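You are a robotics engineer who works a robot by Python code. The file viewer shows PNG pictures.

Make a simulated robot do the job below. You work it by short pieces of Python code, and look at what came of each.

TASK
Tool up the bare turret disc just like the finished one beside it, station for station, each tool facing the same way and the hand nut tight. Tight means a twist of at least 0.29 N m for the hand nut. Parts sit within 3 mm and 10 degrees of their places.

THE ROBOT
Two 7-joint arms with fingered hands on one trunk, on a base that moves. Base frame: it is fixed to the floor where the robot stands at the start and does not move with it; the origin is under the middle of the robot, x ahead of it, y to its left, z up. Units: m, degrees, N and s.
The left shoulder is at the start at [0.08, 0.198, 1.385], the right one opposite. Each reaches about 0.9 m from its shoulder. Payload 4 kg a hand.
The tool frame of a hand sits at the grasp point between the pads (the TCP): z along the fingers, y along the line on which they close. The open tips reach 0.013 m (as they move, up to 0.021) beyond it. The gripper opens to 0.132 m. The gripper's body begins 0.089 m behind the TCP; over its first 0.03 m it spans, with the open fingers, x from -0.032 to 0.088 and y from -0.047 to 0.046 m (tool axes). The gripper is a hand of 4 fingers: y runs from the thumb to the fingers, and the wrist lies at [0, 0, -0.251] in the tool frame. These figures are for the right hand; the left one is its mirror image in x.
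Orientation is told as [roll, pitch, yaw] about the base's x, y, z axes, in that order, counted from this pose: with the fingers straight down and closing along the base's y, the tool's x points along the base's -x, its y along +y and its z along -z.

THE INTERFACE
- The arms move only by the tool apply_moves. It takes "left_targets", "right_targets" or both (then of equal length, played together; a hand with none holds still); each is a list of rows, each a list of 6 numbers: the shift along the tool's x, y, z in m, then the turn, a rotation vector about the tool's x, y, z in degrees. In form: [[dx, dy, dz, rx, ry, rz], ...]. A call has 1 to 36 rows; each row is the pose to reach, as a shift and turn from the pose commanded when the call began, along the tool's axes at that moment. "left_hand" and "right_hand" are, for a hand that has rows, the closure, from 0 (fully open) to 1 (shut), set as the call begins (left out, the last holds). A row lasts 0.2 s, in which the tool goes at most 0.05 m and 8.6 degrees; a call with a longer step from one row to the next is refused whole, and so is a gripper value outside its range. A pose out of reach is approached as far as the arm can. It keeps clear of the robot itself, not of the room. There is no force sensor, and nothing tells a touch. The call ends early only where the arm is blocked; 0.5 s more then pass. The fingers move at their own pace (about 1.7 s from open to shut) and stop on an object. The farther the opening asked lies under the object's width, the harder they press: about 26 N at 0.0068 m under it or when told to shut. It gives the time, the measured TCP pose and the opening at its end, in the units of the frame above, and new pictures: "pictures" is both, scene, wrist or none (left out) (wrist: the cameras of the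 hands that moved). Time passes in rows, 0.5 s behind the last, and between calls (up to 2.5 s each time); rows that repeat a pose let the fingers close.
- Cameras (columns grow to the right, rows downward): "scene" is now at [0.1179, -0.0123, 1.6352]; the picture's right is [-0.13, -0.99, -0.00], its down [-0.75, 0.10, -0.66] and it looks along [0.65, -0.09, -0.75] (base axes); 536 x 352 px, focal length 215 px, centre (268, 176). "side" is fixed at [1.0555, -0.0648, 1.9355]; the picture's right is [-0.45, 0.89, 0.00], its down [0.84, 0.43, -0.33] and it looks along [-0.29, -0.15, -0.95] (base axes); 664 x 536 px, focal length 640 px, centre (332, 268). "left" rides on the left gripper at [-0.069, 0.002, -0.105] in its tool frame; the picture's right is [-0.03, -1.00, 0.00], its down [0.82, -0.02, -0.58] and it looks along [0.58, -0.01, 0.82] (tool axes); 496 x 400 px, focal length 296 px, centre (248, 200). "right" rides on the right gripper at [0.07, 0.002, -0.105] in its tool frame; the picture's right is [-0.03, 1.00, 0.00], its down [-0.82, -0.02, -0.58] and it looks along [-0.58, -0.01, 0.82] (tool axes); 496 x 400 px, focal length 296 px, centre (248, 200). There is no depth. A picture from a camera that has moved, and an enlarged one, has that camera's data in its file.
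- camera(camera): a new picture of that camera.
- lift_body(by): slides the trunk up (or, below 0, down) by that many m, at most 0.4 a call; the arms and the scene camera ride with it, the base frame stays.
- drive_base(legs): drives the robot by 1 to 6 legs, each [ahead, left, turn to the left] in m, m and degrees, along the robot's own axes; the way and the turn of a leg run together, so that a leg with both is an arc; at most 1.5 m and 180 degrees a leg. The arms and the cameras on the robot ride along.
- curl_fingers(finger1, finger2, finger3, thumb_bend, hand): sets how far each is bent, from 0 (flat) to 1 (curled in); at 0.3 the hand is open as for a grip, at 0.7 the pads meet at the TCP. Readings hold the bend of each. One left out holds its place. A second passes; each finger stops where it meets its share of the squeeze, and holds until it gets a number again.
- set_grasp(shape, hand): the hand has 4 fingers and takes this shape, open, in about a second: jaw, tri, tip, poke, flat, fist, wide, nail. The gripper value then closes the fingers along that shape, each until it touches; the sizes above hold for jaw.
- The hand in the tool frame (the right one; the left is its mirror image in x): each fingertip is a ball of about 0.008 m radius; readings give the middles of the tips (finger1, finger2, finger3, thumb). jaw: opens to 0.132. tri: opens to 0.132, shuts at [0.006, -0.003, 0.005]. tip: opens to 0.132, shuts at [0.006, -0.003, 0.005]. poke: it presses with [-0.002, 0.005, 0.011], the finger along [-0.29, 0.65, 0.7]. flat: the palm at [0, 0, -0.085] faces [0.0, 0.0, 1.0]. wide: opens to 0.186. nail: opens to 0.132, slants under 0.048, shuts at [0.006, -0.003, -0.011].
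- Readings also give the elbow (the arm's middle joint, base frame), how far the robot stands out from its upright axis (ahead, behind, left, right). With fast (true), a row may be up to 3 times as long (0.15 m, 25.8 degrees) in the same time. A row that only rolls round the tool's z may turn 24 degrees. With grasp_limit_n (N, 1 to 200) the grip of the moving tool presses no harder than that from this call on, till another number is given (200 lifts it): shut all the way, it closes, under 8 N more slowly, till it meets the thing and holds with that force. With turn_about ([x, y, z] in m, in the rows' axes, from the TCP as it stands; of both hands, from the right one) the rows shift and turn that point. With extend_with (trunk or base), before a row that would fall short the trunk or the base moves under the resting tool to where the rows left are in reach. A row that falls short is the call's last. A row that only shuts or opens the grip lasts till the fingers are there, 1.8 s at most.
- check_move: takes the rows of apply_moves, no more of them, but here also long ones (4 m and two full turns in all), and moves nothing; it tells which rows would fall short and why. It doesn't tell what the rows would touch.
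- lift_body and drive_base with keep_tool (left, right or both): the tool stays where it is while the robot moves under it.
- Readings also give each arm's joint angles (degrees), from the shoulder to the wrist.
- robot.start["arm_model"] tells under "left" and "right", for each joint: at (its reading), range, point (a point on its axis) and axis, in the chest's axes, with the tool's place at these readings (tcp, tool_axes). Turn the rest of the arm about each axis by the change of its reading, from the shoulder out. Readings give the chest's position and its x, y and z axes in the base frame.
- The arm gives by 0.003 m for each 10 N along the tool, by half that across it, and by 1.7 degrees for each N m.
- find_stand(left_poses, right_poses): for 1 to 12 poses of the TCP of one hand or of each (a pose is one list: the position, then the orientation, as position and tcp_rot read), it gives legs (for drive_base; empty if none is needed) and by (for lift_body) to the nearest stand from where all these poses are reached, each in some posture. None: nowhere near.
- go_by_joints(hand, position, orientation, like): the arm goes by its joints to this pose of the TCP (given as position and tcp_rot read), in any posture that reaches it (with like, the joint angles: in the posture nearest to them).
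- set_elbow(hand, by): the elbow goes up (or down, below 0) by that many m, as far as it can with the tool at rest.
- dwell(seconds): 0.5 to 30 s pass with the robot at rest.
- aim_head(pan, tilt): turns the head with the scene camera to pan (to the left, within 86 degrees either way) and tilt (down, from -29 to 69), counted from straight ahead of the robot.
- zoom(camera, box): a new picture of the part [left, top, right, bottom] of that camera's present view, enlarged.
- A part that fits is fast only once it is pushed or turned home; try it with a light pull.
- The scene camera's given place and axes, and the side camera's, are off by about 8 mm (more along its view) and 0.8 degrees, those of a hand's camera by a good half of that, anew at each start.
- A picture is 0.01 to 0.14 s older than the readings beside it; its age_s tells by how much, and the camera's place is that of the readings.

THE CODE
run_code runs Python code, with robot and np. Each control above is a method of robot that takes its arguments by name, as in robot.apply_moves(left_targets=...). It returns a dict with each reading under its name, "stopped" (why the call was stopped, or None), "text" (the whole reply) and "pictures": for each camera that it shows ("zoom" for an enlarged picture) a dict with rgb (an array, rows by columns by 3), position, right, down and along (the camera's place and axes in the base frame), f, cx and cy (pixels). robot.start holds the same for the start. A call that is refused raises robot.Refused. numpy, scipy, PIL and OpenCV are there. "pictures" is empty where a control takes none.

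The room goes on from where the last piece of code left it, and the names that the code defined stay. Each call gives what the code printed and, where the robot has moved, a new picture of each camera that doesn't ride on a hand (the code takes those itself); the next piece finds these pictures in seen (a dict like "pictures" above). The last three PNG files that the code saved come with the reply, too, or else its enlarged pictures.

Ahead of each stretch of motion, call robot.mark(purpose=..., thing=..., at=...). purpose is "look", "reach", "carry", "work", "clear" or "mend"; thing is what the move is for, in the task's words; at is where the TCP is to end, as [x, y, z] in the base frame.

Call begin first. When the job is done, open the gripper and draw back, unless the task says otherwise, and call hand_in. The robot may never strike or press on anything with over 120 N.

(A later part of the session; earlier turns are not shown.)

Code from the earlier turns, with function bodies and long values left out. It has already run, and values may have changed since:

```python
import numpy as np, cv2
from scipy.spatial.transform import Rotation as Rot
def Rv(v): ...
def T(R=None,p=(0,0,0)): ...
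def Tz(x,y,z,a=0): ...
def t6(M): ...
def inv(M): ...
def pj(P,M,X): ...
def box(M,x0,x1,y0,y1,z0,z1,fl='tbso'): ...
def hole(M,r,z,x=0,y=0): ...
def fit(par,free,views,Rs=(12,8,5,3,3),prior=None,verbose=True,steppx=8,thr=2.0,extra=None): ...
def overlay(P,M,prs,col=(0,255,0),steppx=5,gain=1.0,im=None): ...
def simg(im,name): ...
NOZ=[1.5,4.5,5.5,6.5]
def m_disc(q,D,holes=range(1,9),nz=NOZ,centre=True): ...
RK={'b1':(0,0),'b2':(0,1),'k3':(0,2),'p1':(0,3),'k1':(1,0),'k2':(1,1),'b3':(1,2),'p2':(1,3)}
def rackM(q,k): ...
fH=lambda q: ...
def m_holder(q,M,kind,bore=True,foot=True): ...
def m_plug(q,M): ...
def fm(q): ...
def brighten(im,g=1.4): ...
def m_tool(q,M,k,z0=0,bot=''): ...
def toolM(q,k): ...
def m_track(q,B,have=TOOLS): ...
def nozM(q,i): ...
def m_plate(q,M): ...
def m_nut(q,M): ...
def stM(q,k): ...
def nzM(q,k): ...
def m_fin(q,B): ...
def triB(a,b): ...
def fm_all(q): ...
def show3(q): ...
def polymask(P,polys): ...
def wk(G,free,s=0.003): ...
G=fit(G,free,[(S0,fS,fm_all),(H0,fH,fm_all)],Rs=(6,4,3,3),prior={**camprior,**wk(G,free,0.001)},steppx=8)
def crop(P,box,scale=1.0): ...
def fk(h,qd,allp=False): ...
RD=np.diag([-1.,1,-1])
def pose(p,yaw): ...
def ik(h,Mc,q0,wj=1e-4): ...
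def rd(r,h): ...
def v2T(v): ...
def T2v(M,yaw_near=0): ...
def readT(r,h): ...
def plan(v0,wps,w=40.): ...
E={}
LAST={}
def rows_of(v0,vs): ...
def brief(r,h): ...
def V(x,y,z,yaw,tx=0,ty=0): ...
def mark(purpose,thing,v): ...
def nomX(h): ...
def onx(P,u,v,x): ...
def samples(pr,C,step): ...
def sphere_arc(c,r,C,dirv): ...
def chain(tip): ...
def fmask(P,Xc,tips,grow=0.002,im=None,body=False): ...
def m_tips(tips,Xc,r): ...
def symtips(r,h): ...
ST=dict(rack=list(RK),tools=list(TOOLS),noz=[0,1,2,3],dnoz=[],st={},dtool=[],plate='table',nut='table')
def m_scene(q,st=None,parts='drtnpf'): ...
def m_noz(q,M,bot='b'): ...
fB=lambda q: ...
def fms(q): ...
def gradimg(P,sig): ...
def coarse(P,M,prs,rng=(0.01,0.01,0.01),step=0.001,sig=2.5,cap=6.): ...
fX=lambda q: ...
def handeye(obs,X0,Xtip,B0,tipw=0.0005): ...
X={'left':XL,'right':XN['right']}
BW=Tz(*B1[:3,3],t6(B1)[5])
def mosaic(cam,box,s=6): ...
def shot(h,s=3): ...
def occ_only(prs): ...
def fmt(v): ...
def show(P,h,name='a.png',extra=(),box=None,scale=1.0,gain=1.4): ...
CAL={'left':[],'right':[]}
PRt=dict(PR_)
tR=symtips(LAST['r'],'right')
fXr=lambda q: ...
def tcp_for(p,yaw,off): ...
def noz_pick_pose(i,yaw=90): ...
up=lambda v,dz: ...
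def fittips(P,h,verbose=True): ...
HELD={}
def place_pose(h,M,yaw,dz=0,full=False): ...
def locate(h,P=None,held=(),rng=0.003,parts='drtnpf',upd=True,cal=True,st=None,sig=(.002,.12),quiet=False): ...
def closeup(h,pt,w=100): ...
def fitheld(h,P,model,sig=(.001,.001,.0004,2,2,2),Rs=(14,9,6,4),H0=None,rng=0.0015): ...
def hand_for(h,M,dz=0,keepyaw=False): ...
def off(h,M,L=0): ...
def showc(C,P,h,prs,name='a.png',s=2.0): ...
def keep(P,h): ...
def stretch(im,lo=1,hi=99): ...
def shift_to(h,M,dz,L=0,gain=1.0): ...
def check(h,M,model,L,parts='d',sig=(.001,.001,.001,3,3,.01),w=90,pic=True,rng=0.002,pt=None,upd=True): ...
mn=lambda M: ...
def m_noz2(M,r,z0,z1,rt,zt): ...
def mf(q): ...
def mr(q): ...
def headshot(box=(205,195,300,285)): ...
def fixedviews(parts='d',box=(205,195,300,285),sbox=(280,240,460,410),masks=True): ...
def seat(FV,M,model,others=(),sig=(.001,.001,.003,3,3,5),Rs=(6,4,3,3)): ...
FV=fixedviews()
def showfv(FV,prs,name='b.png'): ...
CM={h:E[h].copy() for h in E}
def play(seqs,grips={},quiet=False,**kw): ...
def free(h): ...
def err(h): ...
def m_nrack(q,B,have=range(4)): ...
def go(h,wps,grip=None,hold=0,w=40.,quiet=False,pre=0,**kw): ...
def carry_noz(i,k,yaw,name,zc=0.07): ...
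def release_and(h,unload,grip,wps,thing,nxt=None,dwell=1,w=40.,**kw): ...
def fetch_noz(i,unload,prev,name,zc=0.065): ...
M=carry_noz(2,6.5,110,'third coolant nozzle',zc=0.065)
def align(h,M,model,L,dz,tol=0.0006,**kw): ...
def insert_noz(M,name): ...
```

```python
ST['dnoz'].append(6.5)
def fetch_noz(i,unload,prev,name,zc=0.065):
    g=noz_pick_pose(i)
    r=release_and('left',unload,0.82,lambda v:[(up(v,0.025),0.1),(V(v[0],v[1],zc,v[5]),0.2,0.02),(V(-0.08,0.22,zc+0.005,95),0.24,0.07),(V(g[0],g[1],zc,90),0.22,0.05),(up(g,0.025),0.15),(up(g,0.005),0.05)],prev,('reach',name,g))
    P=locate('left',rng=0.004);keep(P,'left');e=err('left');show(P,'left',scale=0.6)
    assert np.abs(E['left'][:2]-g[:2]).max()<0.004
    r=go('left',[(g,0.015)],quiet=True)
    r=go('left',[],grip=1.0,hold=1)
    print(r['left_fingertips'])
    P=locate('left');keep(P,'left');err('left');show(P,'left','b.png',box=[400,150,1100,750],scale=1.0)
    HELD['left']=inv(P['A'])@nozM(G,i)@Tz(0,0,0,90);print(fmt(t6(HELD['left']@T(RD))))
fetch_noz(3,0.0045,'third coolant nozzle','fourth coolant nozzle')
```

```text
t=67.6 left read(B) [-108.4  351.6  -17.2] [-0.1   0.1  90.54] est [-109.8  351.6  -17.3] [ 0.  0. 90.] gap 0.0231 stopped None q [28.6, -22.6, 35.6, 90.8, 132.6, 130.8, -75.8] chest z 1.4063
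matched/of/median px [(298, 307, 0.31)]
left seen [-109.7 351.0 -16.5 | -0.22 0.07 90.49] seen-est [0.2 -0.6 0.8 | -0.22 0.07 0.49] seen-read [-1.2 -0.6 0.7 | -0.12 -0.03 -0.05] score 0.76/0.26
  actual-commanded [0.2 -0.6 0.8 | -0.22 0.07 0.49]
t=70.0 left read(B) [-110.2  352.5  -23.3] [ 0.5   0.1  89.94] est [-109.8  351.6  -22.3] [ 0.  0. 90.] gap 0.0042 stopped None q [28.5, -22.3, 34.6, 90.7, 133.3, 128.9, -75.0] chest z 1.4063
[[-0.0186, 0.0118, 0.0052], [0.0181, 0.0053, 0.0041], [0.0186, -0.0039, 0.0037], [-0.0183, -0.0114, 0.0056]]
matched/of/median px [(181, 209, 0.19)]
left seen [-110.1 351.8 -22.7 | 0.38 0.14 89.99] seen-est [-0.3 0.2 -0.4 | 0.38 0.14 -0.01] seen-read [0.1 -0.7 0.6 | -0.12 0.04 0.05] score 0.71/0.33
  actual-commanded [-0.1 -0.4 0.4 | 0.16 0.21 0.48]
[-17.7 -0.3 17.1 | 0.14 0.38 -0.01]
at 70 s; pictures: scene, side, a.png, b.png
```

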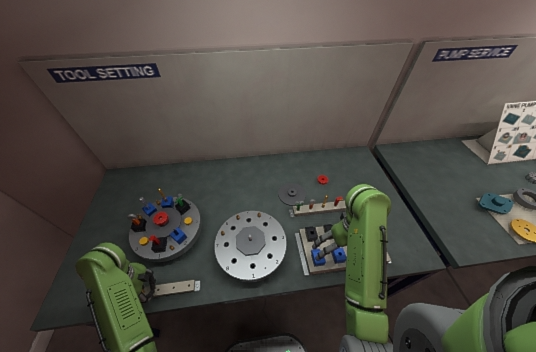

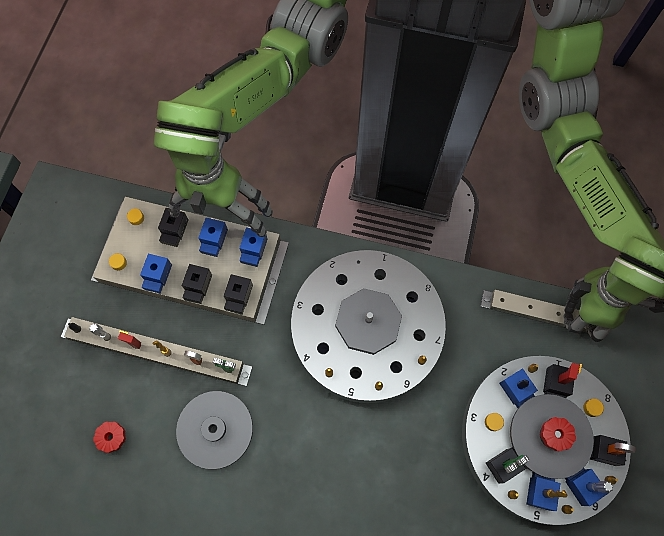

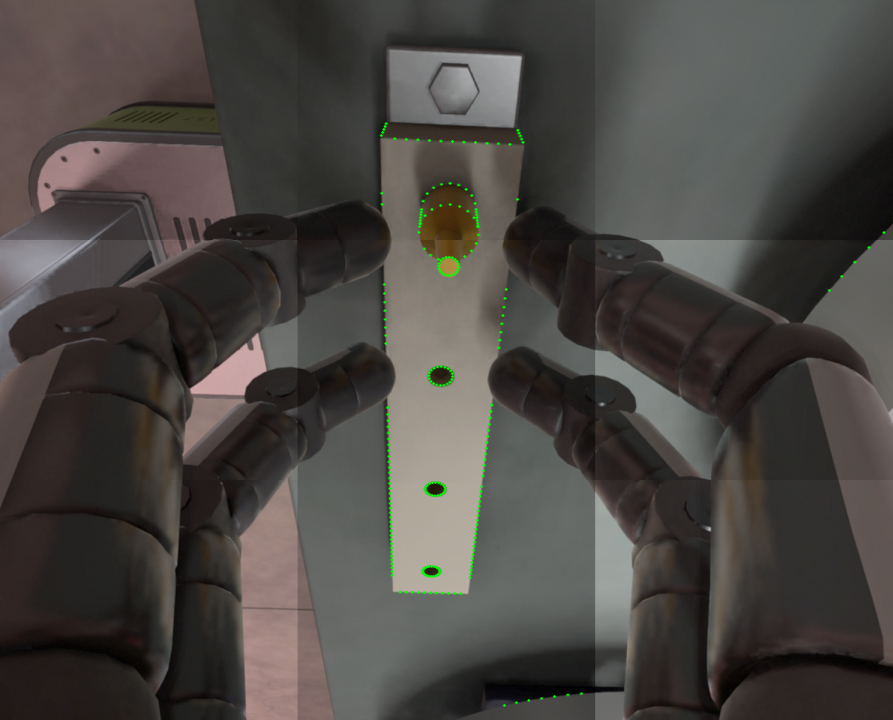

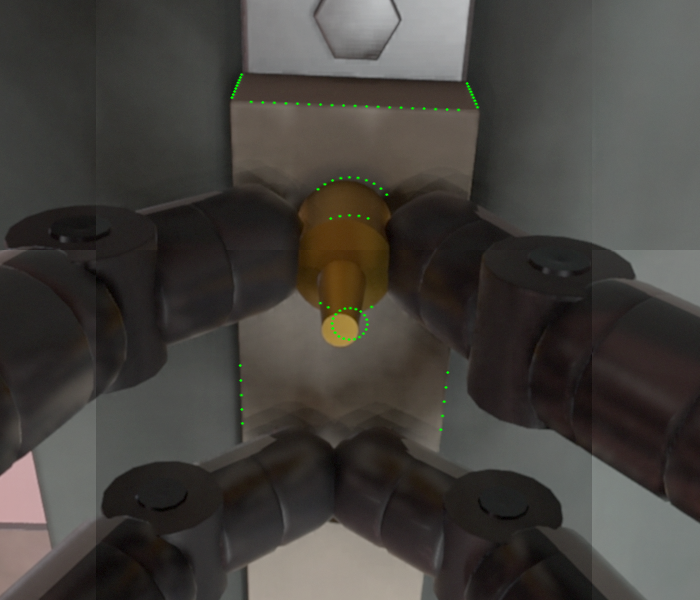

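```python
M=carry_noz(3,1.5,90,'fourth coolant nozzle',zc=0.055)
```

```text
t=74.5 left read(B) [-100.5  -59.9   32.1] [ 0.1   0.2  89.94] est [-100.9  -59.3   32.6] [ 0.  0. 90.] gap 0.0031 stopped None q [-42.6, -1.7, 23.6, 91.3, 118.8, 149.3, -18.8] chest z 1.4052
[[-0.0186, 0.0118, 0.0052], [0.0183, 0.006, 0.0039], [0.017, -0.005, 0.0027], [-0.0183, -0.0114, 0.0056]]
left seen [-98.0 -60.0 32.3 | 0.11 0.13 89.98] seen-est [2.8 -0.7 -0.3 | 0.11 0.13 -0.02] seen-read [2.5 -0.1 0.2 | 0.01 -0.07 0.04] score 0.66/0.24
matched/of/median px [(93, 96, 0.19)]
held [-16.7 0.7 16.8 | 0.22 -1.03 -0.01] change [1.0 1.0 -0.3 | -0.08 -1.41 -0.00]
  part over its seat: xy at tip 1.78 -1.40  base z 15.5  tilt -0.09 -1.13 yaw -112.51
  actual-commanded [2.8 -0.7 -0.3 | 0.11 0.13 -0.02]
at 75 s; pictures: scene, side, a.png
```

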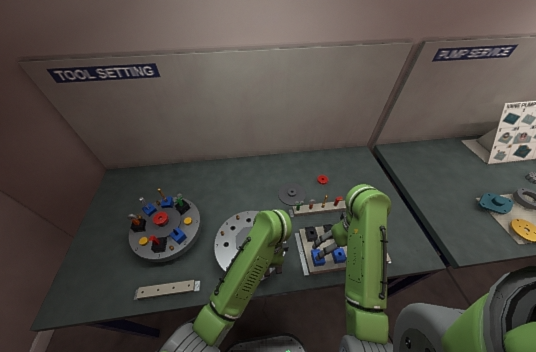

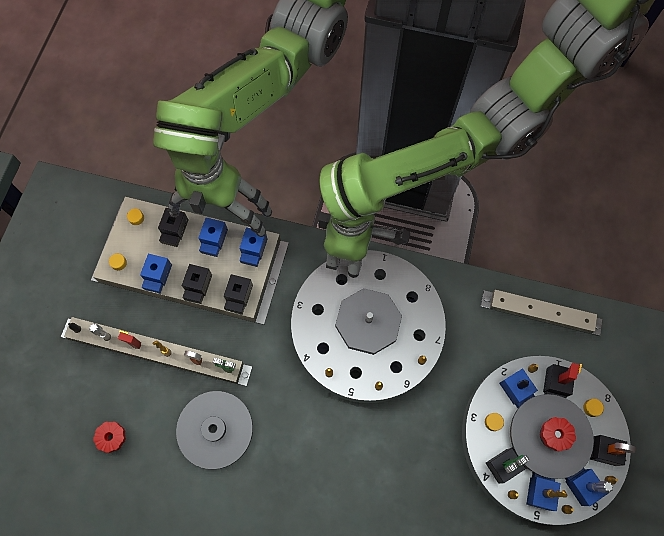

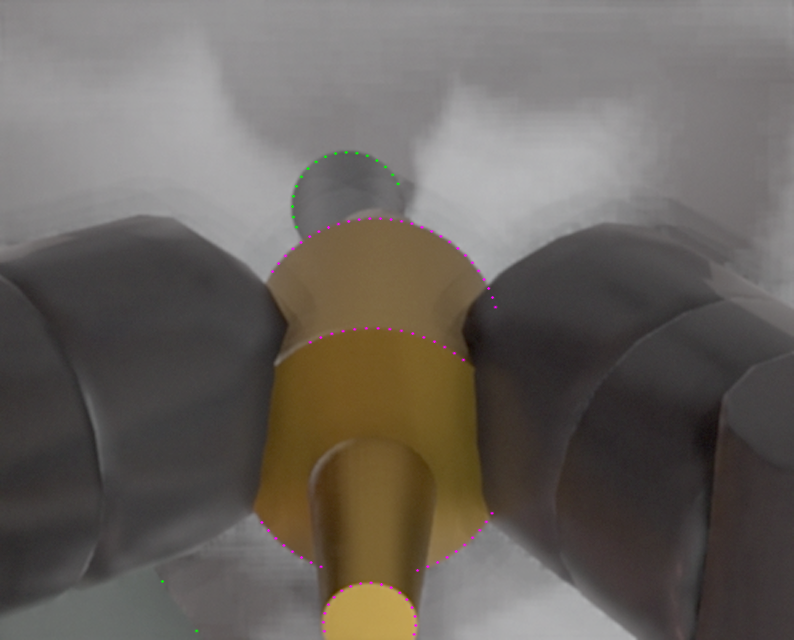

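```python
d=align('left',M,mn,0.010,0.0125,sig=(.001,.001,.0005,3,3,.01),w=100)
if np.hypot(*d[:2])<0.0006: insert_noz(M,'fourth coolant nozzle')
```

```text
left seen [-99.1 -59.7 29.6 | 0.01 0.12 89.97] seen-est [0.7 -1.1 0.3 | -0.10 -0.01 -0.01] seen-read [2.0 0.6 0.4 | 0.01 -0.08 0.03] score 0.68/0.37
matched/of/median px [(98, 100, 0.27)]
held [-16.4 0.8 16.9 | 0.59 -0.58 -0.01] change [0.3 0.0 0.0 | -0.37 0.45 0.00]
  part over its seat: xy at tip 0.78 -1.55  base z 12.7  tilt -0.47 -0.59 yaw -112.53
  actual-commanded [3.6 -1.7 -0.0 | 0.01 0.12 -0.03]
at 75 s; pictures: scene, side, a.png
```

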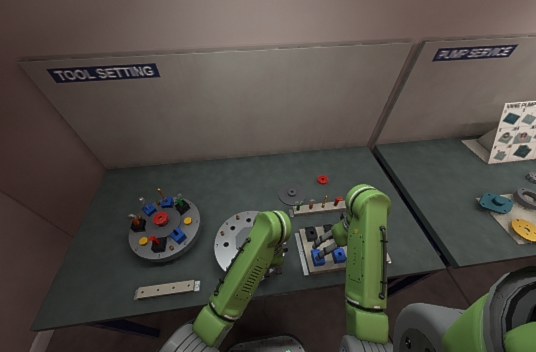

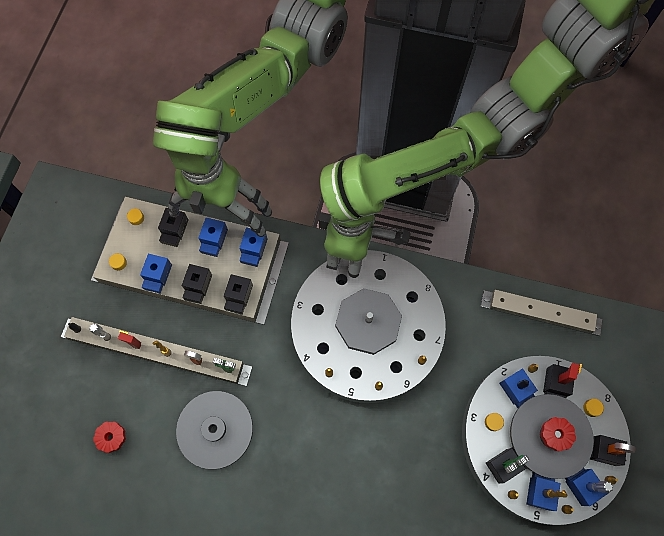

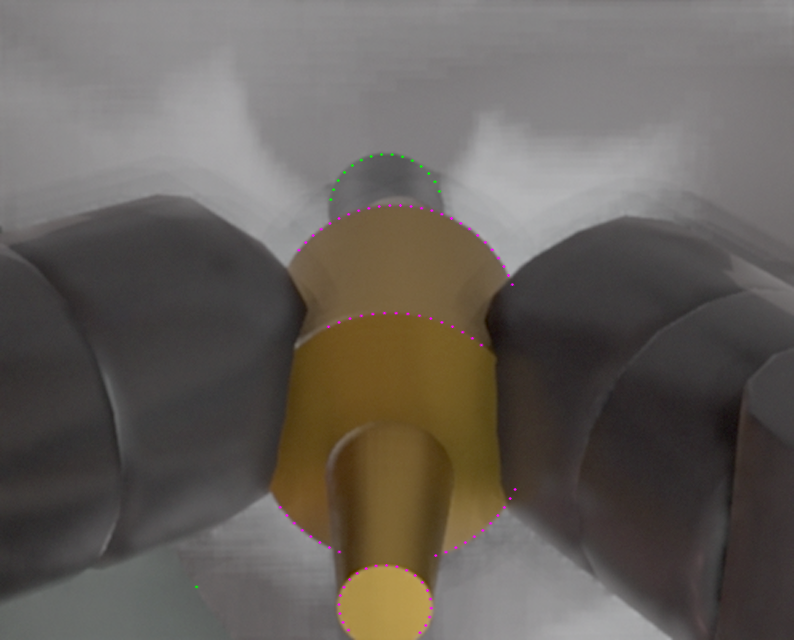

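```python
d=align('left',M,mn,0.010,0.012,sig=(.001,.001,.0005,3,3,.01),w=100)
if np.hypot(*d[:2])<0.0006: insert_noz(M,'fourth coolant nozzle')
```

```text
left seen [-100.2 -57.7 28.4 | -0.00 0.13 89.92] seen-est [-0.3 0.4 -0.5 | -0.01 0.01 -0.05] seen-read [1.0 -0.0 -0.6 | -0.00 -0.07 0.08] score 0.70/0.37
matched/of/median px [(102, 104, 0.32)]
held [-16.4 0.8 16.9 | 0.58 -0.62 -0.01] change [-0.0 0.0 0.0 | 0.01 -0.04 0.00]
  part over its seat: xy at tip -0.33 0.45  base z 11.5  tilt -0.45 -0.61 yaw -112.58
  actual-commanded [3.2 -1.3 -0.5 | -0.00 0.13 -0.08]
left seen [-100.1 -57.4 23.1 | 0.11 0.03 89.97] seen-est [-0.2 0.7 1.1 | 0.11 -0.10 0.06] seen-read [2.2 0.6 0.4 | 0.01 -0.07 0.04] score 0.70/0.35
matched/of/median px [(96, 97, 0.25)]
held [-16.0 0.8 16.2 | 0.90 1.60 0.01] change [0.3 -0.0 -0.7 | -0.32 2.22 -0.00]
  part over its seat: xy at tip -0.07 0.08  base z 7.0  tilt -0.87 1.50 yaw -112.52
  actual-commanded [3.0 -0.6 0.6 | 0.11 0.03 -0.03]
t=79.3 left read(B) [-101.3  -58.5   15.9] [ 0.2   0.   90.04] est [-99.7 -58.   11.2] [ 0.11  0.03 89.97] gap 0.0043 stopped None q [-42.6, -0.9, 19.9, 91.7, 123.0, 143.8, -14.5] chest z 1.4071
left seen [-99.4 -57.8 15.0 | 0.23 -0.06 90.02] seen-est [0.3 0.2 3.8 | 0.12 -0.08 0.05] seen-read [2.0 0.6 -0.9 | 0.03 -0.06 -0.02] score 0.63/0.19
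matched/of/median px [(97, 103, 0.21)]
held [-16.1 1.3 15.0 | 0.43 -0.05 0.00] change [-0.0 0.6 -1.2 | 0.47 -1.65 -0.00]
  part over its seat: xy at tip 0.02 0.05  base z 0.1  tilt -0.49 -0.28 yaw -112.48
  actual-commanded [3.4 -0.4 4.4 | 0.23 -0.06 0.02]
at 79 s; pictures: scene, side, a.png
```

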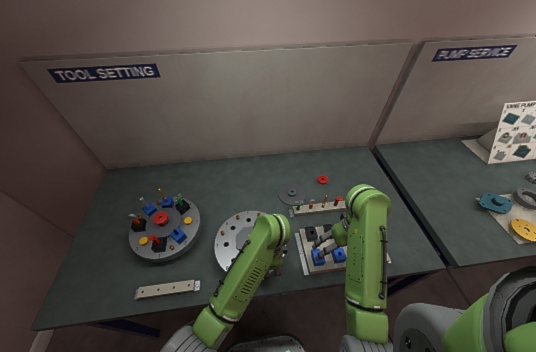

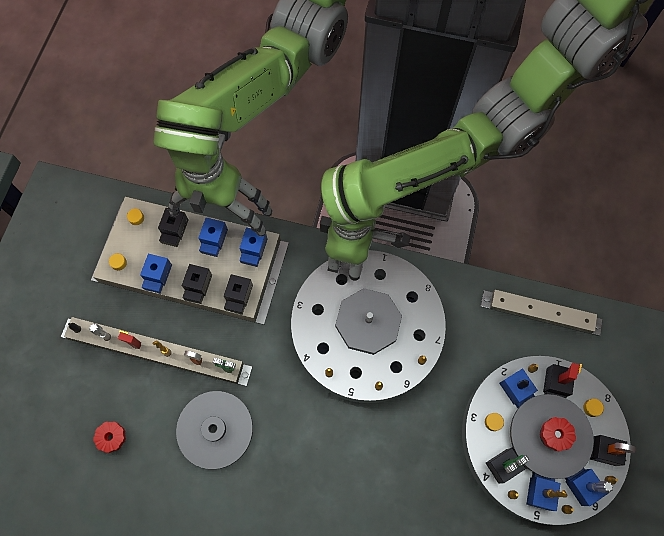

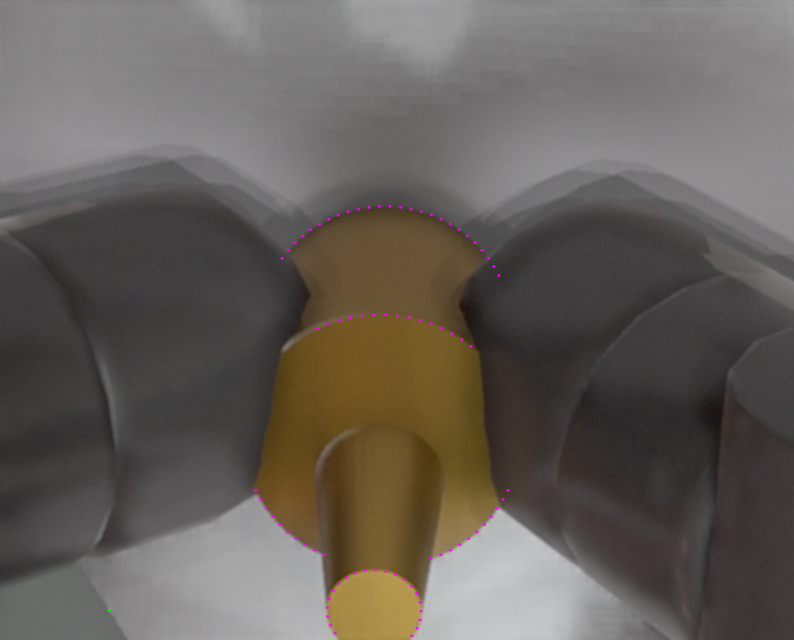

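```python
ST['dnoz'].append(1.5)
park=V(-0.20,0.42,0.10,90)
r=release_and('left',0.0048,0.82,lambda v:[(up(v,0.025),0.1),(V(v[0],v[1],0.07,90),0.2,0.025),(V(-0.12,0.22,0.085,90),0.24,0.1),(park,0.24)],'fourth coolant nozzle',('clear','fourth coolant nozzle',park))
FV=fixedviews()
for k in NOZ: seat(FV,nzM(G,k),mn)
showfv(FV,m_scene(G,parts='d'))
```

```text
!!! time: 82.7
left_position: [0.615, 0.0656, 0.9865]
left_tcp_rot: [0.2, 0.2, 102.6]
left_finger_gap: 0.0242
left_shape: tip
left_bend: [0.63, 0.63, 0.63, 0.63]
left_fingertips: [[-0.0188, 0.0198, 0.0049], [0.0182, 0.0205, 0.0051], [0.0177, -0.0199, 0.005], [-0.0189, -0.0204, 0.005]]
left_joint angles: [6.3, -44.2, 61.0, 99.4, 111.8, 157.5, -74.7]
left_elbow: [0.3417, -0.0274, 1.1338]
left hand out of reach, approached as far as the arm can: row 9 (row 9: the arm would meet the robot's body; short by 0.007 m and 0.0 degrees)
right_position: [0.7542, -0.4229, 0.9856]
right_tcp_rot: [0.0, 0.2, 12.7]
right_finger_gap: 0.1318
right_shape: tri
right_bend: [0.3, 0.3, 0.3, 0.3]
right_fingertips: [[0.0178, 0.0742, 0.0049], [-0.017, 0.0738, 0.0042], [-0.0173, -0.0744, 0.0048], [0.0177, -0.0742, 0.005]]
right_joint angles: [16.8, -35.7, 60.4, 92.1, 109.7, 159.7, 2.9]
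right_elbow: [0.4671, -0.4039, 1.1333]
left joints allow a turn about the tool's z of: [20.0, -250.0]
trunk travel left (down, up): [-0.816, 0.024]
robot x, y, heading: [0.342, -0.2315, 12.5]
stands out: [0.41, 0.275, 0.32, 0.365]
chest position: [0.3402, -0.2274, 1.4054]
chest axes: [[0.9755, 0.2202, -0.0009], [-0.2202, 0.9755, 0.0003], [0.001, -0.0001, 1.0]]
head pan, tilt: [-7.7, 48.9]
Traceback (most recent call last):
  File "code56", line 4, in <module>
    r=release_and('left',0.0048,0.82,lambda v:[(up(v,0.025),0.1),(V(v[0],v[1],0.07,90),0.2,0.025),(V(-0.12,0.22,0.085,90),0.24,0.1),(park,0.24)],'fourth coolant nozzle',('clear','fourth coolant nozzle',park))
  File "code49", line 6, in release_and
    return go(h,wps(v),w=w)
  File "code46", line 6, in go
    return play({h:s},{h:grip},quiet,**kw)
  File "code45", line 6, in play
    try: return _play(seqs,grips,quiet,**kw)
                ~~~~~^^^^^^^^^^^^^^^^^^^^^^^
RuntimeError: stopped
at 83 s; pictures: scene, side
```

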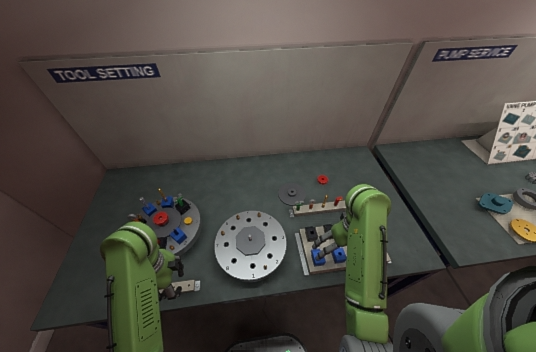

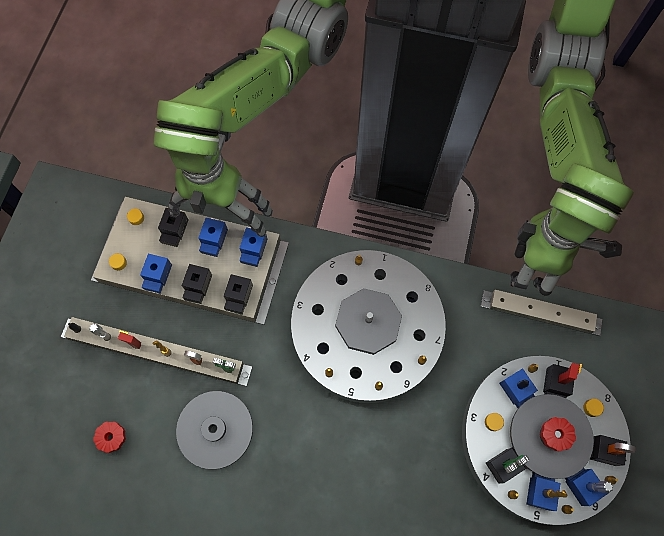

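```python
E['left']=T2v(inv(BW)@readT(LAST['r'],'left'),90);CM['left']=E['left'].copy()
def precheck(h,s):
    k=s if len(s)<=36 else s[np.linspace(0,len(s)-1,36).astype(int)]
    t=robot.check_move(**{h+'_targets':rows_of(E[h],k)})['text']
    if not t.startswith('every row is in reach'): print('PRECHECK:',t);return False
    return True
def go(h,wps,grip=None,hold=0,w=40.,quiet=False,pre=0,**kw):
    s=plan(E[h],wps,w) if wps else np.zeros((0,6))
    last=s[-1] if len(s) else E[h]
    if len(s) and (np.linalg.norm(s[:,:3]-E[h][:3],axis=1).max()>0.03 or abs(last[5]-E[h][5])>5) and not precheck(h,s): raise RuntimeError('not in reach; nothing moved')
    s=np.vstack([E[h][None]]*pre+[s]+[last[None]]*hold)
    return play({h:s},{h:grip},quiet,**kw)
park=V(-0.185,0.43,0.095,90);mark('clear','fourth coolant nozzle',park)
r=go('left',[(V(-0.125,0.33,0.09,90),0.22,0.05),(park,0.22)])
FV=fixedviews()
for k in NOZ: seat(FV,nzM(G,k),mn)
showfv(FV,m_scene(G,parts='d'))
```

```text
PRECHECK: left hand would fall short: row 1, 2, 3, 4, 5, 6, 7 (row 1: the arm would meet the robot's body; short by 0.009 m and 0.0 degrees; another posture of the arm reaches the last pose; with extend_with the robot looks for a place from which the rows are in reach)
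left fingertips at the last pose, as now bent (base frame): [[0.496, 0.262, 0.989], [0.504, 0.227, 0.988], [0.543, 0.236, 0.989], [0.534, 0.272, 0.989]]
Traceback (most recent call last):
  File "code57", line 15, in <module>
    r=go('left',[(V(-0.125,0.33,0.09,90),0.22,0.05),(park,0.22)])
  File "code57", line 11, in go
    if len(s) and (np.linalg.norm(s[:,:3]-E[h][:3],axis=1).max()>0.03 or abs(last[5]-E[h][5])>5) and not precheck(h,s): raise RuntimeError('not in reach; nothing moved')
                                                                                                                        ^^^^^^^^^^^^^^^^^^^^^^^^^^^^^^^^^^^^^^^^^^^^^^^^^
RuntimeError: not in reach; nothing moved
at 83 s; pictures: scene, side
```

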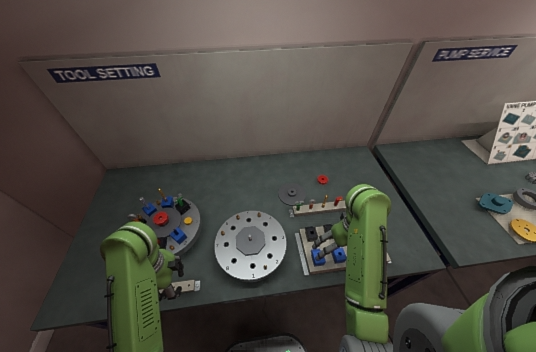

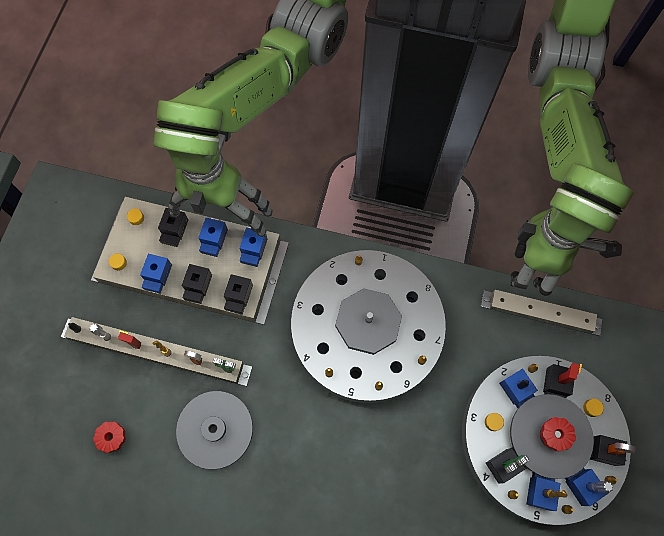

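```python
for wps in ([(V(-0.105,0.27,0.075,90),0.2,0.03),(V(-0.105,0.36,0.075,90),0.22,0.04),(V(-0.13,0.44,0.08,90),0.22)],
            [(V(-0.10,0.24,0.06,90),0.15,0.02),(V(-0.10,0.36,0.06,90),0.22,0.04),(V(-0.12,0.44,0.07,90),0.22)]):
    if precheck('left',plan(E['left'],wps)):
        mark('clear','fourth coolant nozzle',wps[-1][0]);r=go('left',wps);break
FV=fixedviews()
for k in NOZ: seat(FV,nzM(G,k),mn)
showfv(FV,m_scene(G,parts='d'))
```

```text
t=85.0 left read(B) [-129.8  439.6   79.9] [ 0.2  -0.2  90.04] est [-130.  440.   80.] [ 0.  0. 90.] gap 0.0245 stopped None q [43.0, -27.0, 63.7, 76.6, 119.3, 148.7, -103.9] chest z 1.4068
matched/of/median px [(698, 703, 0.28)]
matched/of/median px [(1010, 1023, 0.2)]
matched/of/median px [(66, 66, 0.35), (114, 114, 0.12)]
  off its seat by [-0.1 -0.0 0.3 | 0.02 0.32 0.00]
matched/of/median px [(60, 60, 0.37), (124, 124, 0.08)]
  off its seat by [-0.1 -0.1 0.3 | 1.29 -1.10 -0.00]
matched/of/median px [(60, 60, 0.39), (123, 123, 0.06)]
  off its seat by [0.0 -0.1 -0.1 | 0.68 0.01 0.00]
matched/of/median px [(62, 62, 0.33), (124, 124, 0.07)]
  off its seat by [-0.1 -0.0 -0.1 | 0.41 -0.37 -0.00]
at 85 s; pictures: scene, side, b.png
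```

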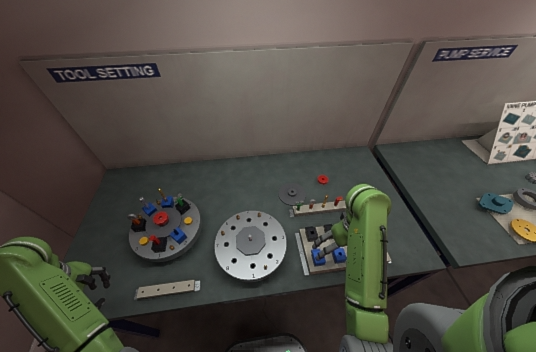

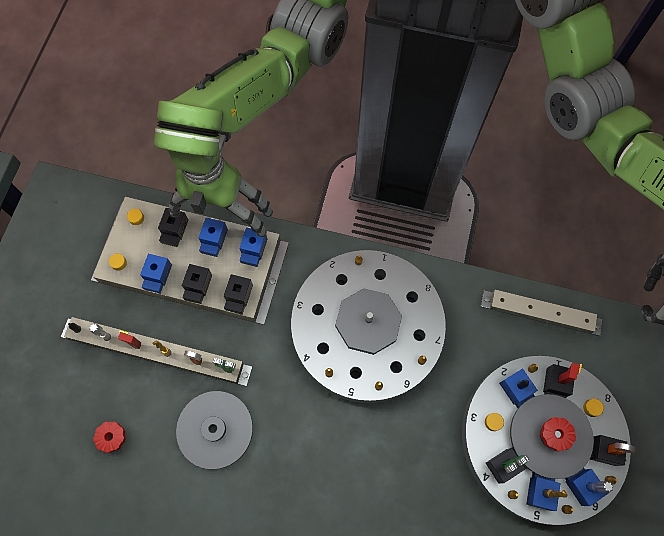

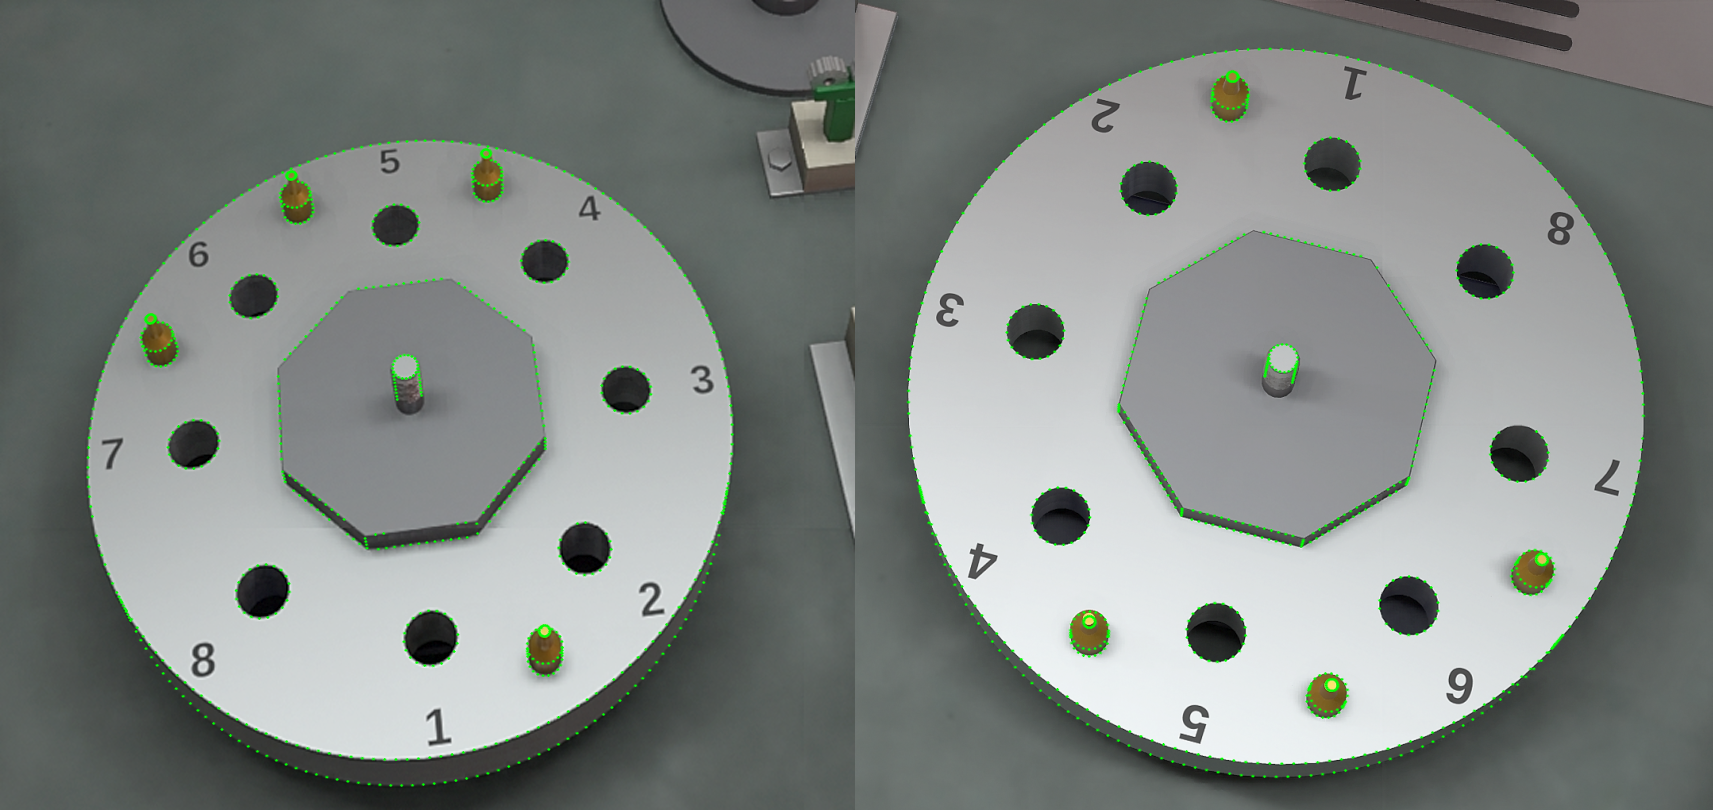

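```python
G['hd']=0.030
q=fit(G,['hd'],[(Pp,(lambda Mc:lambda q:Mc)(Mc),lambda q:m_scene(q,parts='d')) for Pp,Mc in FV],Rs=(4,3));G['hd']=q['hd']
def m_rack(q,B,have=RK):
    M=B@Tz(*q['rk']);p=[box(M,*q['rkb'][:4],-q['rkb'][4],0,'tso')]
    for k in RK:
        if k in have: p+=m_plug(q,B@rackM(q,k)) if k[0]=='p' else m_holder(q,B@rackM(q,k),k[0])
        else: p.append(hole(B@rackM(q,k),q.get('rrh',0.0105),1e-4))
    return p
P=locate('right',parts='dr',rng=0.004,sig=(.002,1.0));CM['right']=E['right'].copy();CM['right'][3:]=T2v(inv(BW)@readT(LAST['r'],'right'))[3:];free('right')
CEN=np.array([0,0,0.005])
g=tcp_for(rackM(G,'p1')[:3,3]+[0,0,0.0108],90,CEN)
mark('reach','first blanking plug',g)
r=go('right',[(V(-0.09,-0.40,0.07,65),0.2,0.04),(V(g[0],g[1],0.045,90),0.15,0.015),(up(g,0.014),0.08)],grip=0.78)
PR1=shot('right');PRt1=dict(PR1);PRt1['mask']=PR1['seam'];tR1=symtips(LAST['r'],'right')
PR1=locate('right',PR1,parts='dr',rng=0.004,sig=(.002,1.0));keep(PR1,'right')
show(PR1,'right',extra=m_tips(tR1,X['right'],0.008))
```

```text
matched/of/median px [(698, 703, 0.28), (1010, 1023, 0.2)]
   hd 0.03369 +- [0.0003]
matched/of/median px [(1132, 1154, 0.42)]
right seen [-99.5 -277.4 86.1 | -0.41 -0.32 0.37] seen-est [-0.0 0.5 0.2 | 0.01 0.05 0.03] seen-read [2.2 -0.3 -0.5 | -0.41 -0.52 0.24] score 0.68/0.35
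t=89.0 right read(B) [ -92.8 -455.7    6.8] [ 0.1  -0.2  89.74] est [ -89.9 -454.5    4.8] [ 0.  0. 90.] gap 0.0282 stopped None q [42.4, -18.4, 58.3, 60.2, 136.9, 124.2, -85.4] chest z 1.4068
matched/of/median px [(499, 505, 0.51)]
right seen [-89.6 -454.9 5.1 | 0.54 -0.96 90.12] seen-est [0.3 -0.4 0.3 | 0.54 -0.96 0.12] seen-read [3.2 0.8 -1.7 | 0.44 -0.76 0.39] score 0.68/0.27
at 89 s; pictures: scene, side, a.png
```

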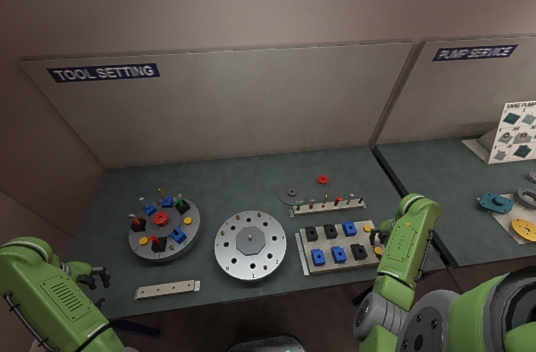

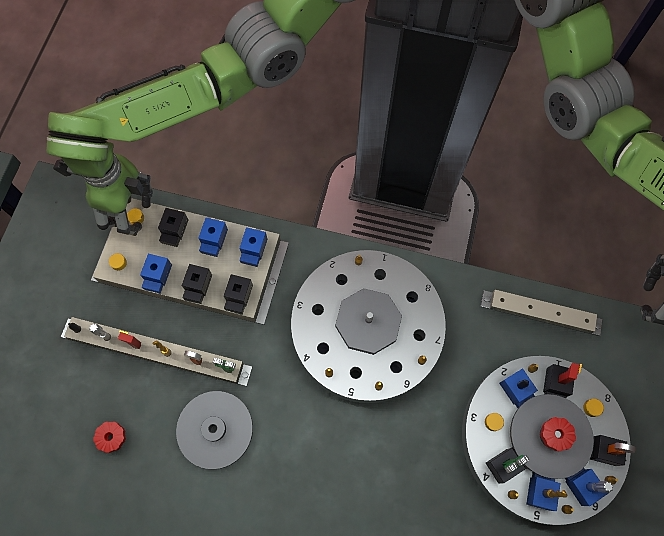

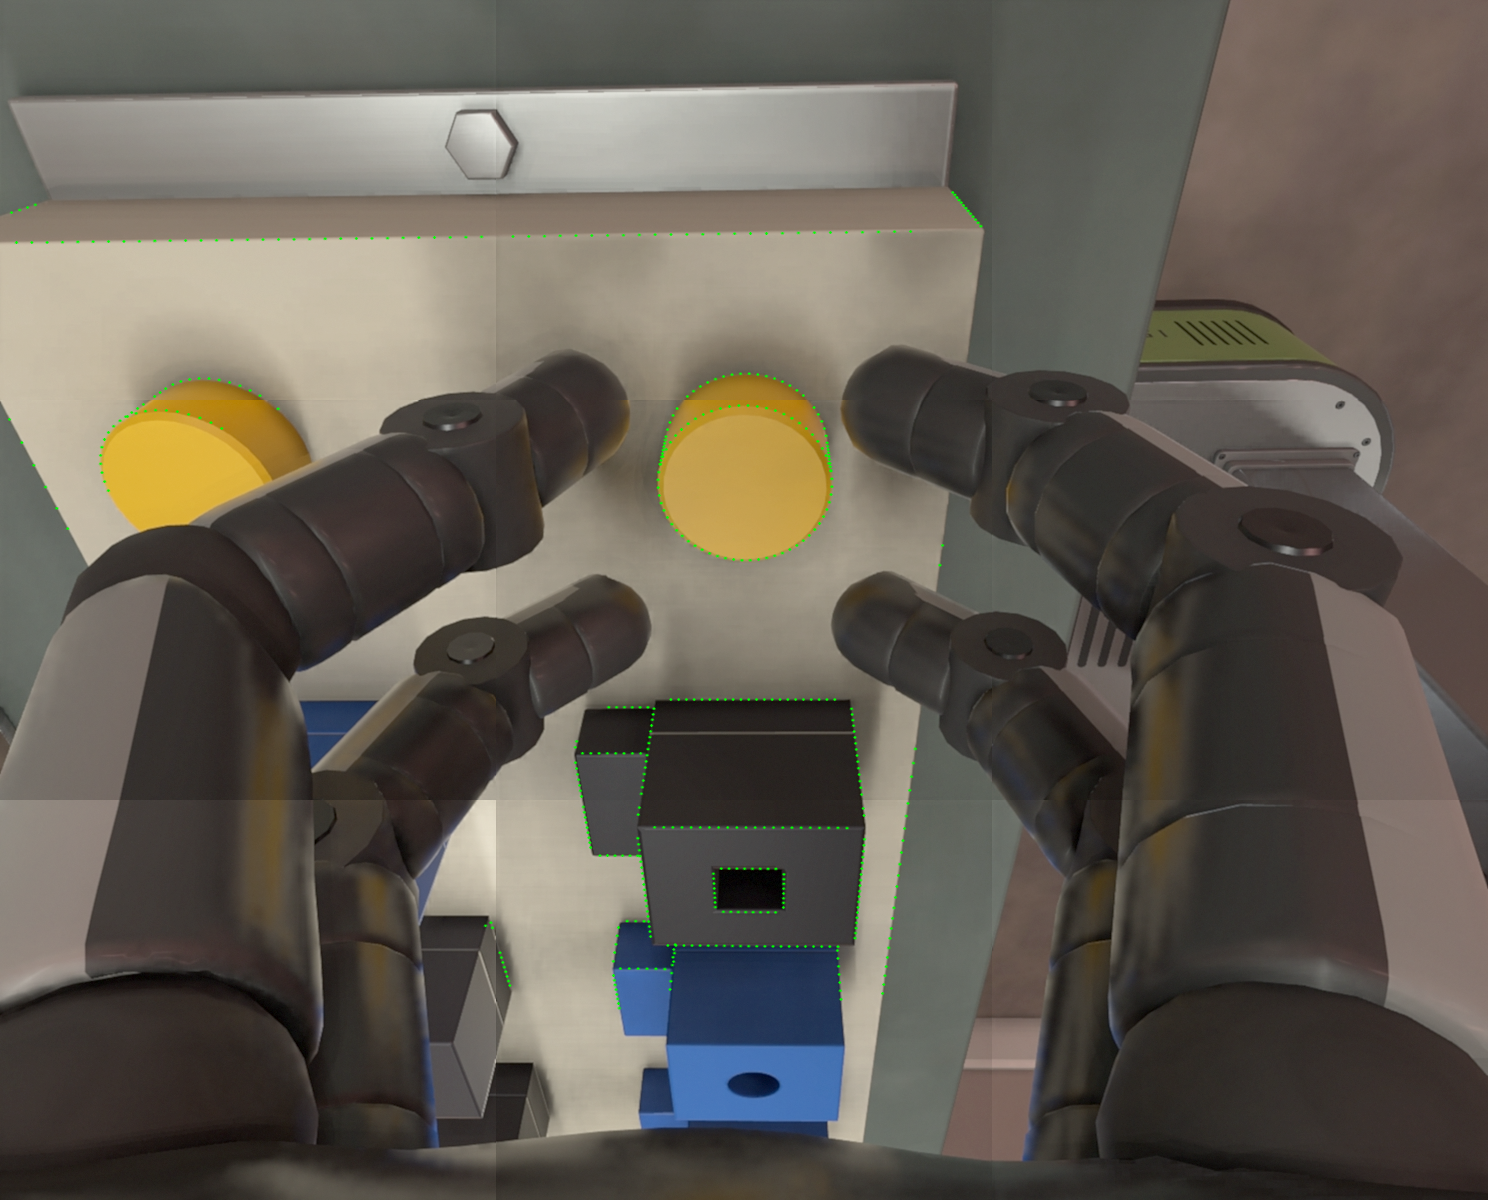

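```python
def fmask(P,Xc,tips,grow=0.002,im=None):
    m=np.zeros(P['rgb'].shape[:2],np.uint8) if im is None else im
    def ball(c,r):
        z=(c-Xc[:3,3]);z=z/np.linalg.norm(z)
        x=np.cross(z,[0.3,0.5,0.81]);x/=np.linalg.norm(x);y=np.cross(z,x);a=np.linspace(0,2*np.pi,20)[:-1]
        Xp=c+r*(np.outer(np.cos(a),x)+np.outer(np.sin(a),y))
        if np.min((Xp-Xc[:3,3])@Xc[:3,2])<0.01: return
        cv2.fillConvexPoly(m,cv2.convexHull(np.clip(pj(P,Xc,Xp),-2e4,2e4).astype(np.int32)),1)
    for t in tips:
        ch=chain(t);rr=[0.008,0.011,0.013,0.014]
        for i in range(3):
            for s in np.linspace(0,1,9): ball(ch[i]*(1-s)+ch[i+1]*s,rr[i]*(1-s)+rr[i+1]*s+grow)
    v=int(P['cy']+P['f']*170/295.9)
    if v<len(m): m[max(v,0):]=1
    return m
_m_disc=m_disc
def m_disc(q,D,holes=range(1,9),nz=NOZ,centre=True):
    p=_m_disc(q,D,holes,nz,centre);p[0]=p[0][:3]+('to',);return p
obs=CAL['right'][-2:]
Rs_=[inv(inv(BW)@A)@C for A,C in obs]
Rm=Rot.from_matrix([M[:3,:3] for M in Rs_]).mean().as_matrix()
for M_ in Rs_: print(fmt(t6(inv(X['right'])@M_)),M_[:3,3])
X1=T(Rm,X['right'][:3,3]);fXr=lambda q:T(None,q['x'][:3])@X1@T(Rv(q['x'][3:]))
PRt['w']=0.5
q=fit(dict(x=np.zeros(6)),['x'],[(PRt,fXr,lambda q:m_tips(tR,fXr(q),0.008)),(PRt1,fXr,lambda q:m_tips(tR1,fXr(q),0.008))],Rs=(20,12,8,5,4),prior={'x':(np.zeros(6),[.005,.005,.005,.01,.01,.01])})
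X['right']=fXr(q);print(X['right'])
for A,C in obs: print(fmt(T2v(C@inv(X['right']),45)-T2v(inv(BW)@A,45)))
E['right']=T2v(obs[-1][1]@inv(X['right']),90);PR1['mask']=fmask(PR1,X['right'],PR1['tips'])|PR1['seam']
PR1=locate('right',PR1,parts='dr',rng=0.002,cal=False);fittips(PR1,'right');print(LAST['r']['right_fingertips']);err('right')
```

```text
[0.3 0.3 1.6 | -0.53 -0.20 -0.42] [ 0.0653  0.0021 -0.1086]
[-2.2 -1.3 1.9 | -0.46 -0.40 -0.75] [ 0.0665 -0.0003 -0.1074]
matched/of/median px [(28, 65, 1.67), (68, 72, 1.01)]
   x [-0.0012  0.0011  0.0052 -0.0004 -0.0005  0.001 ] +- [0.0001 0.     0.0002 0.01   0.01   0.0099]
[[-0.0128 -0.8146 -0.5799  0.0653]
 [ 0.9998 -0.0034 -0.0173  0.003 ]
 [ 0.0121 -0.58    0.8145 -0.1045]
 [ 0.      0.      0.      1.    ]]
[0.1 -0.7 4.1 | 0.17 -0.04 -0.07]
[3.6 -1.3 2.9 | -0.04 -0.17 0.07]
matched/of/median px [(636, 643, 0.48)]
right seen [-89.3 -457.1 9.7 | 0.12 -0.24 89.78] seen-est [0.0 -0.1 -0.0 | 0.07 0.13 -0.03] seen-read [3.6 -1.4 2.9 | 0.02 -0.04 0.04] score 0.74/0.45
tips seen [[18.1, 22.0, 4.9], [-18.1, 22.4, 5.8], [-18.1, -22.0, 5.3], [18.0, -22.0, 4.2]]
[[0.0177, 0.0219, 0.0042], [-0.0178, 0.022, 0.0057], [-0.0176, -0.0222, 0.0048], [0.0187, -0.0218, 0.0051]]
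  actual-commanded [0.7 -2.6 4.9 | 0.12 -0.24 -0.22]
at 89 s; pictures: none, as the robot has not moved
```

```python
def dt(t,d):
    t=t.copy();t[:,1]+=np.sign(t[:,1])*d[0];t[:,2]+=d[1];t[:,1]+=d[2:6];t[:,2]+=d[6:10];return t
X1=T(Rm,[0.066,0.0015,-0.1085]);PRt['w']=1
fXr=lambda q:T(None,q['x'][:3])@X1@T(Rv(q['x'][3:]))
for PP,tt in ((PRt,tR),(PRt1,tR1)): print(coarse(PP,X1,m_tips(tt,X1,0.008),(0.005,)*3,0.0005))
sg=np.array([.0005,.0003]+[.0003]*8)/3
v=[(PRt,fXr,lambda q:m_tips(dt(tR,q['a']),fXr(q),q['r'])),(PRt1,fXr,lambda q:m_tips(dt(tR1,q['b']),fXr(q),q['r']))]
q=fit(dict(x=np.zeros(6),a=np.zeros(10),b=np.zeros(10),r=0.008),['x','a','b','r'],v,Rs=(20,12,8,5,4),prior={'x':(np.zeros(6),[.005,.005,.005,.05,.05,.05]),'a':(np.zeros(10),sg),'b':(np.zeros(10),sg),'r':(0.008,0.0002)})
XR2=fXr(q);print(XR2)
for A,C in obs: print(fmt(T2v(C@inv(XR2),45)-T2v(inv(BW)@A,45)))
simg(np.vstack([overlay(crop(PRt,[0,300,1488,700]),XR2,v[0][2](q),gain=1.8),overlay(crop(PRt1,[0,300,1488,700]),XR2,v[1][2](q),gain=1.8)]),'a.png')
```

```text
(array([-0.002 , -0.0015,  0.0005]), np.float64(0.5973435018568098), np.float64(0.27376779374052357))
(array([ 0.0005, -0.0015, -0.0035]), np.float64(0.7406102577403949), np.float64(0.2673731120798927))
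matched/of/median px [(59, 63, 1.06), (71, 71, 0.84)]
   x [ 0.0011  0.0016  0.0006  0.0294 -0.0348  0.1277] +- [0.0001 0.0001 0.0002 0.0493 0.0462 0.0318]
   a [-0.0006 -0.     -0.0001 -0.      0.0001  0.      0.0001 -0.     -0.     -0.    ] +- [0.0001 0.0001 0.0001 0.0001 0.0001 0.0001 0.0001 0.0001 0.0001 0.0001]
   b [ 0.0005  0.     -0.0001  0.0001 -0.     -0.0001  0.0001 -0.     -0.0001  0.    ] +- [0.0001 0.0001 0.0001 0.0001 0.0001 0.0001 0.0001 0.0001 0.0001 0.0001]
   r 0.00802 +- [0.0001]
[[-0.015  -0.8148 -0.5795  0.0671]
 [ 0.9998 -0.0056 -0.0179  0.0031]
 [ 0.0113 -0.5796  0.8148 -0.1079]
 [ 0.      0.      0.      1.    ]]
[1.9 -0.7 0.8 | 0.13 -0.07 0.05]
[3.6 0.5 -0.4 | -0.01 -0.22 0.20]
at 89 s; pictures: a.png
```

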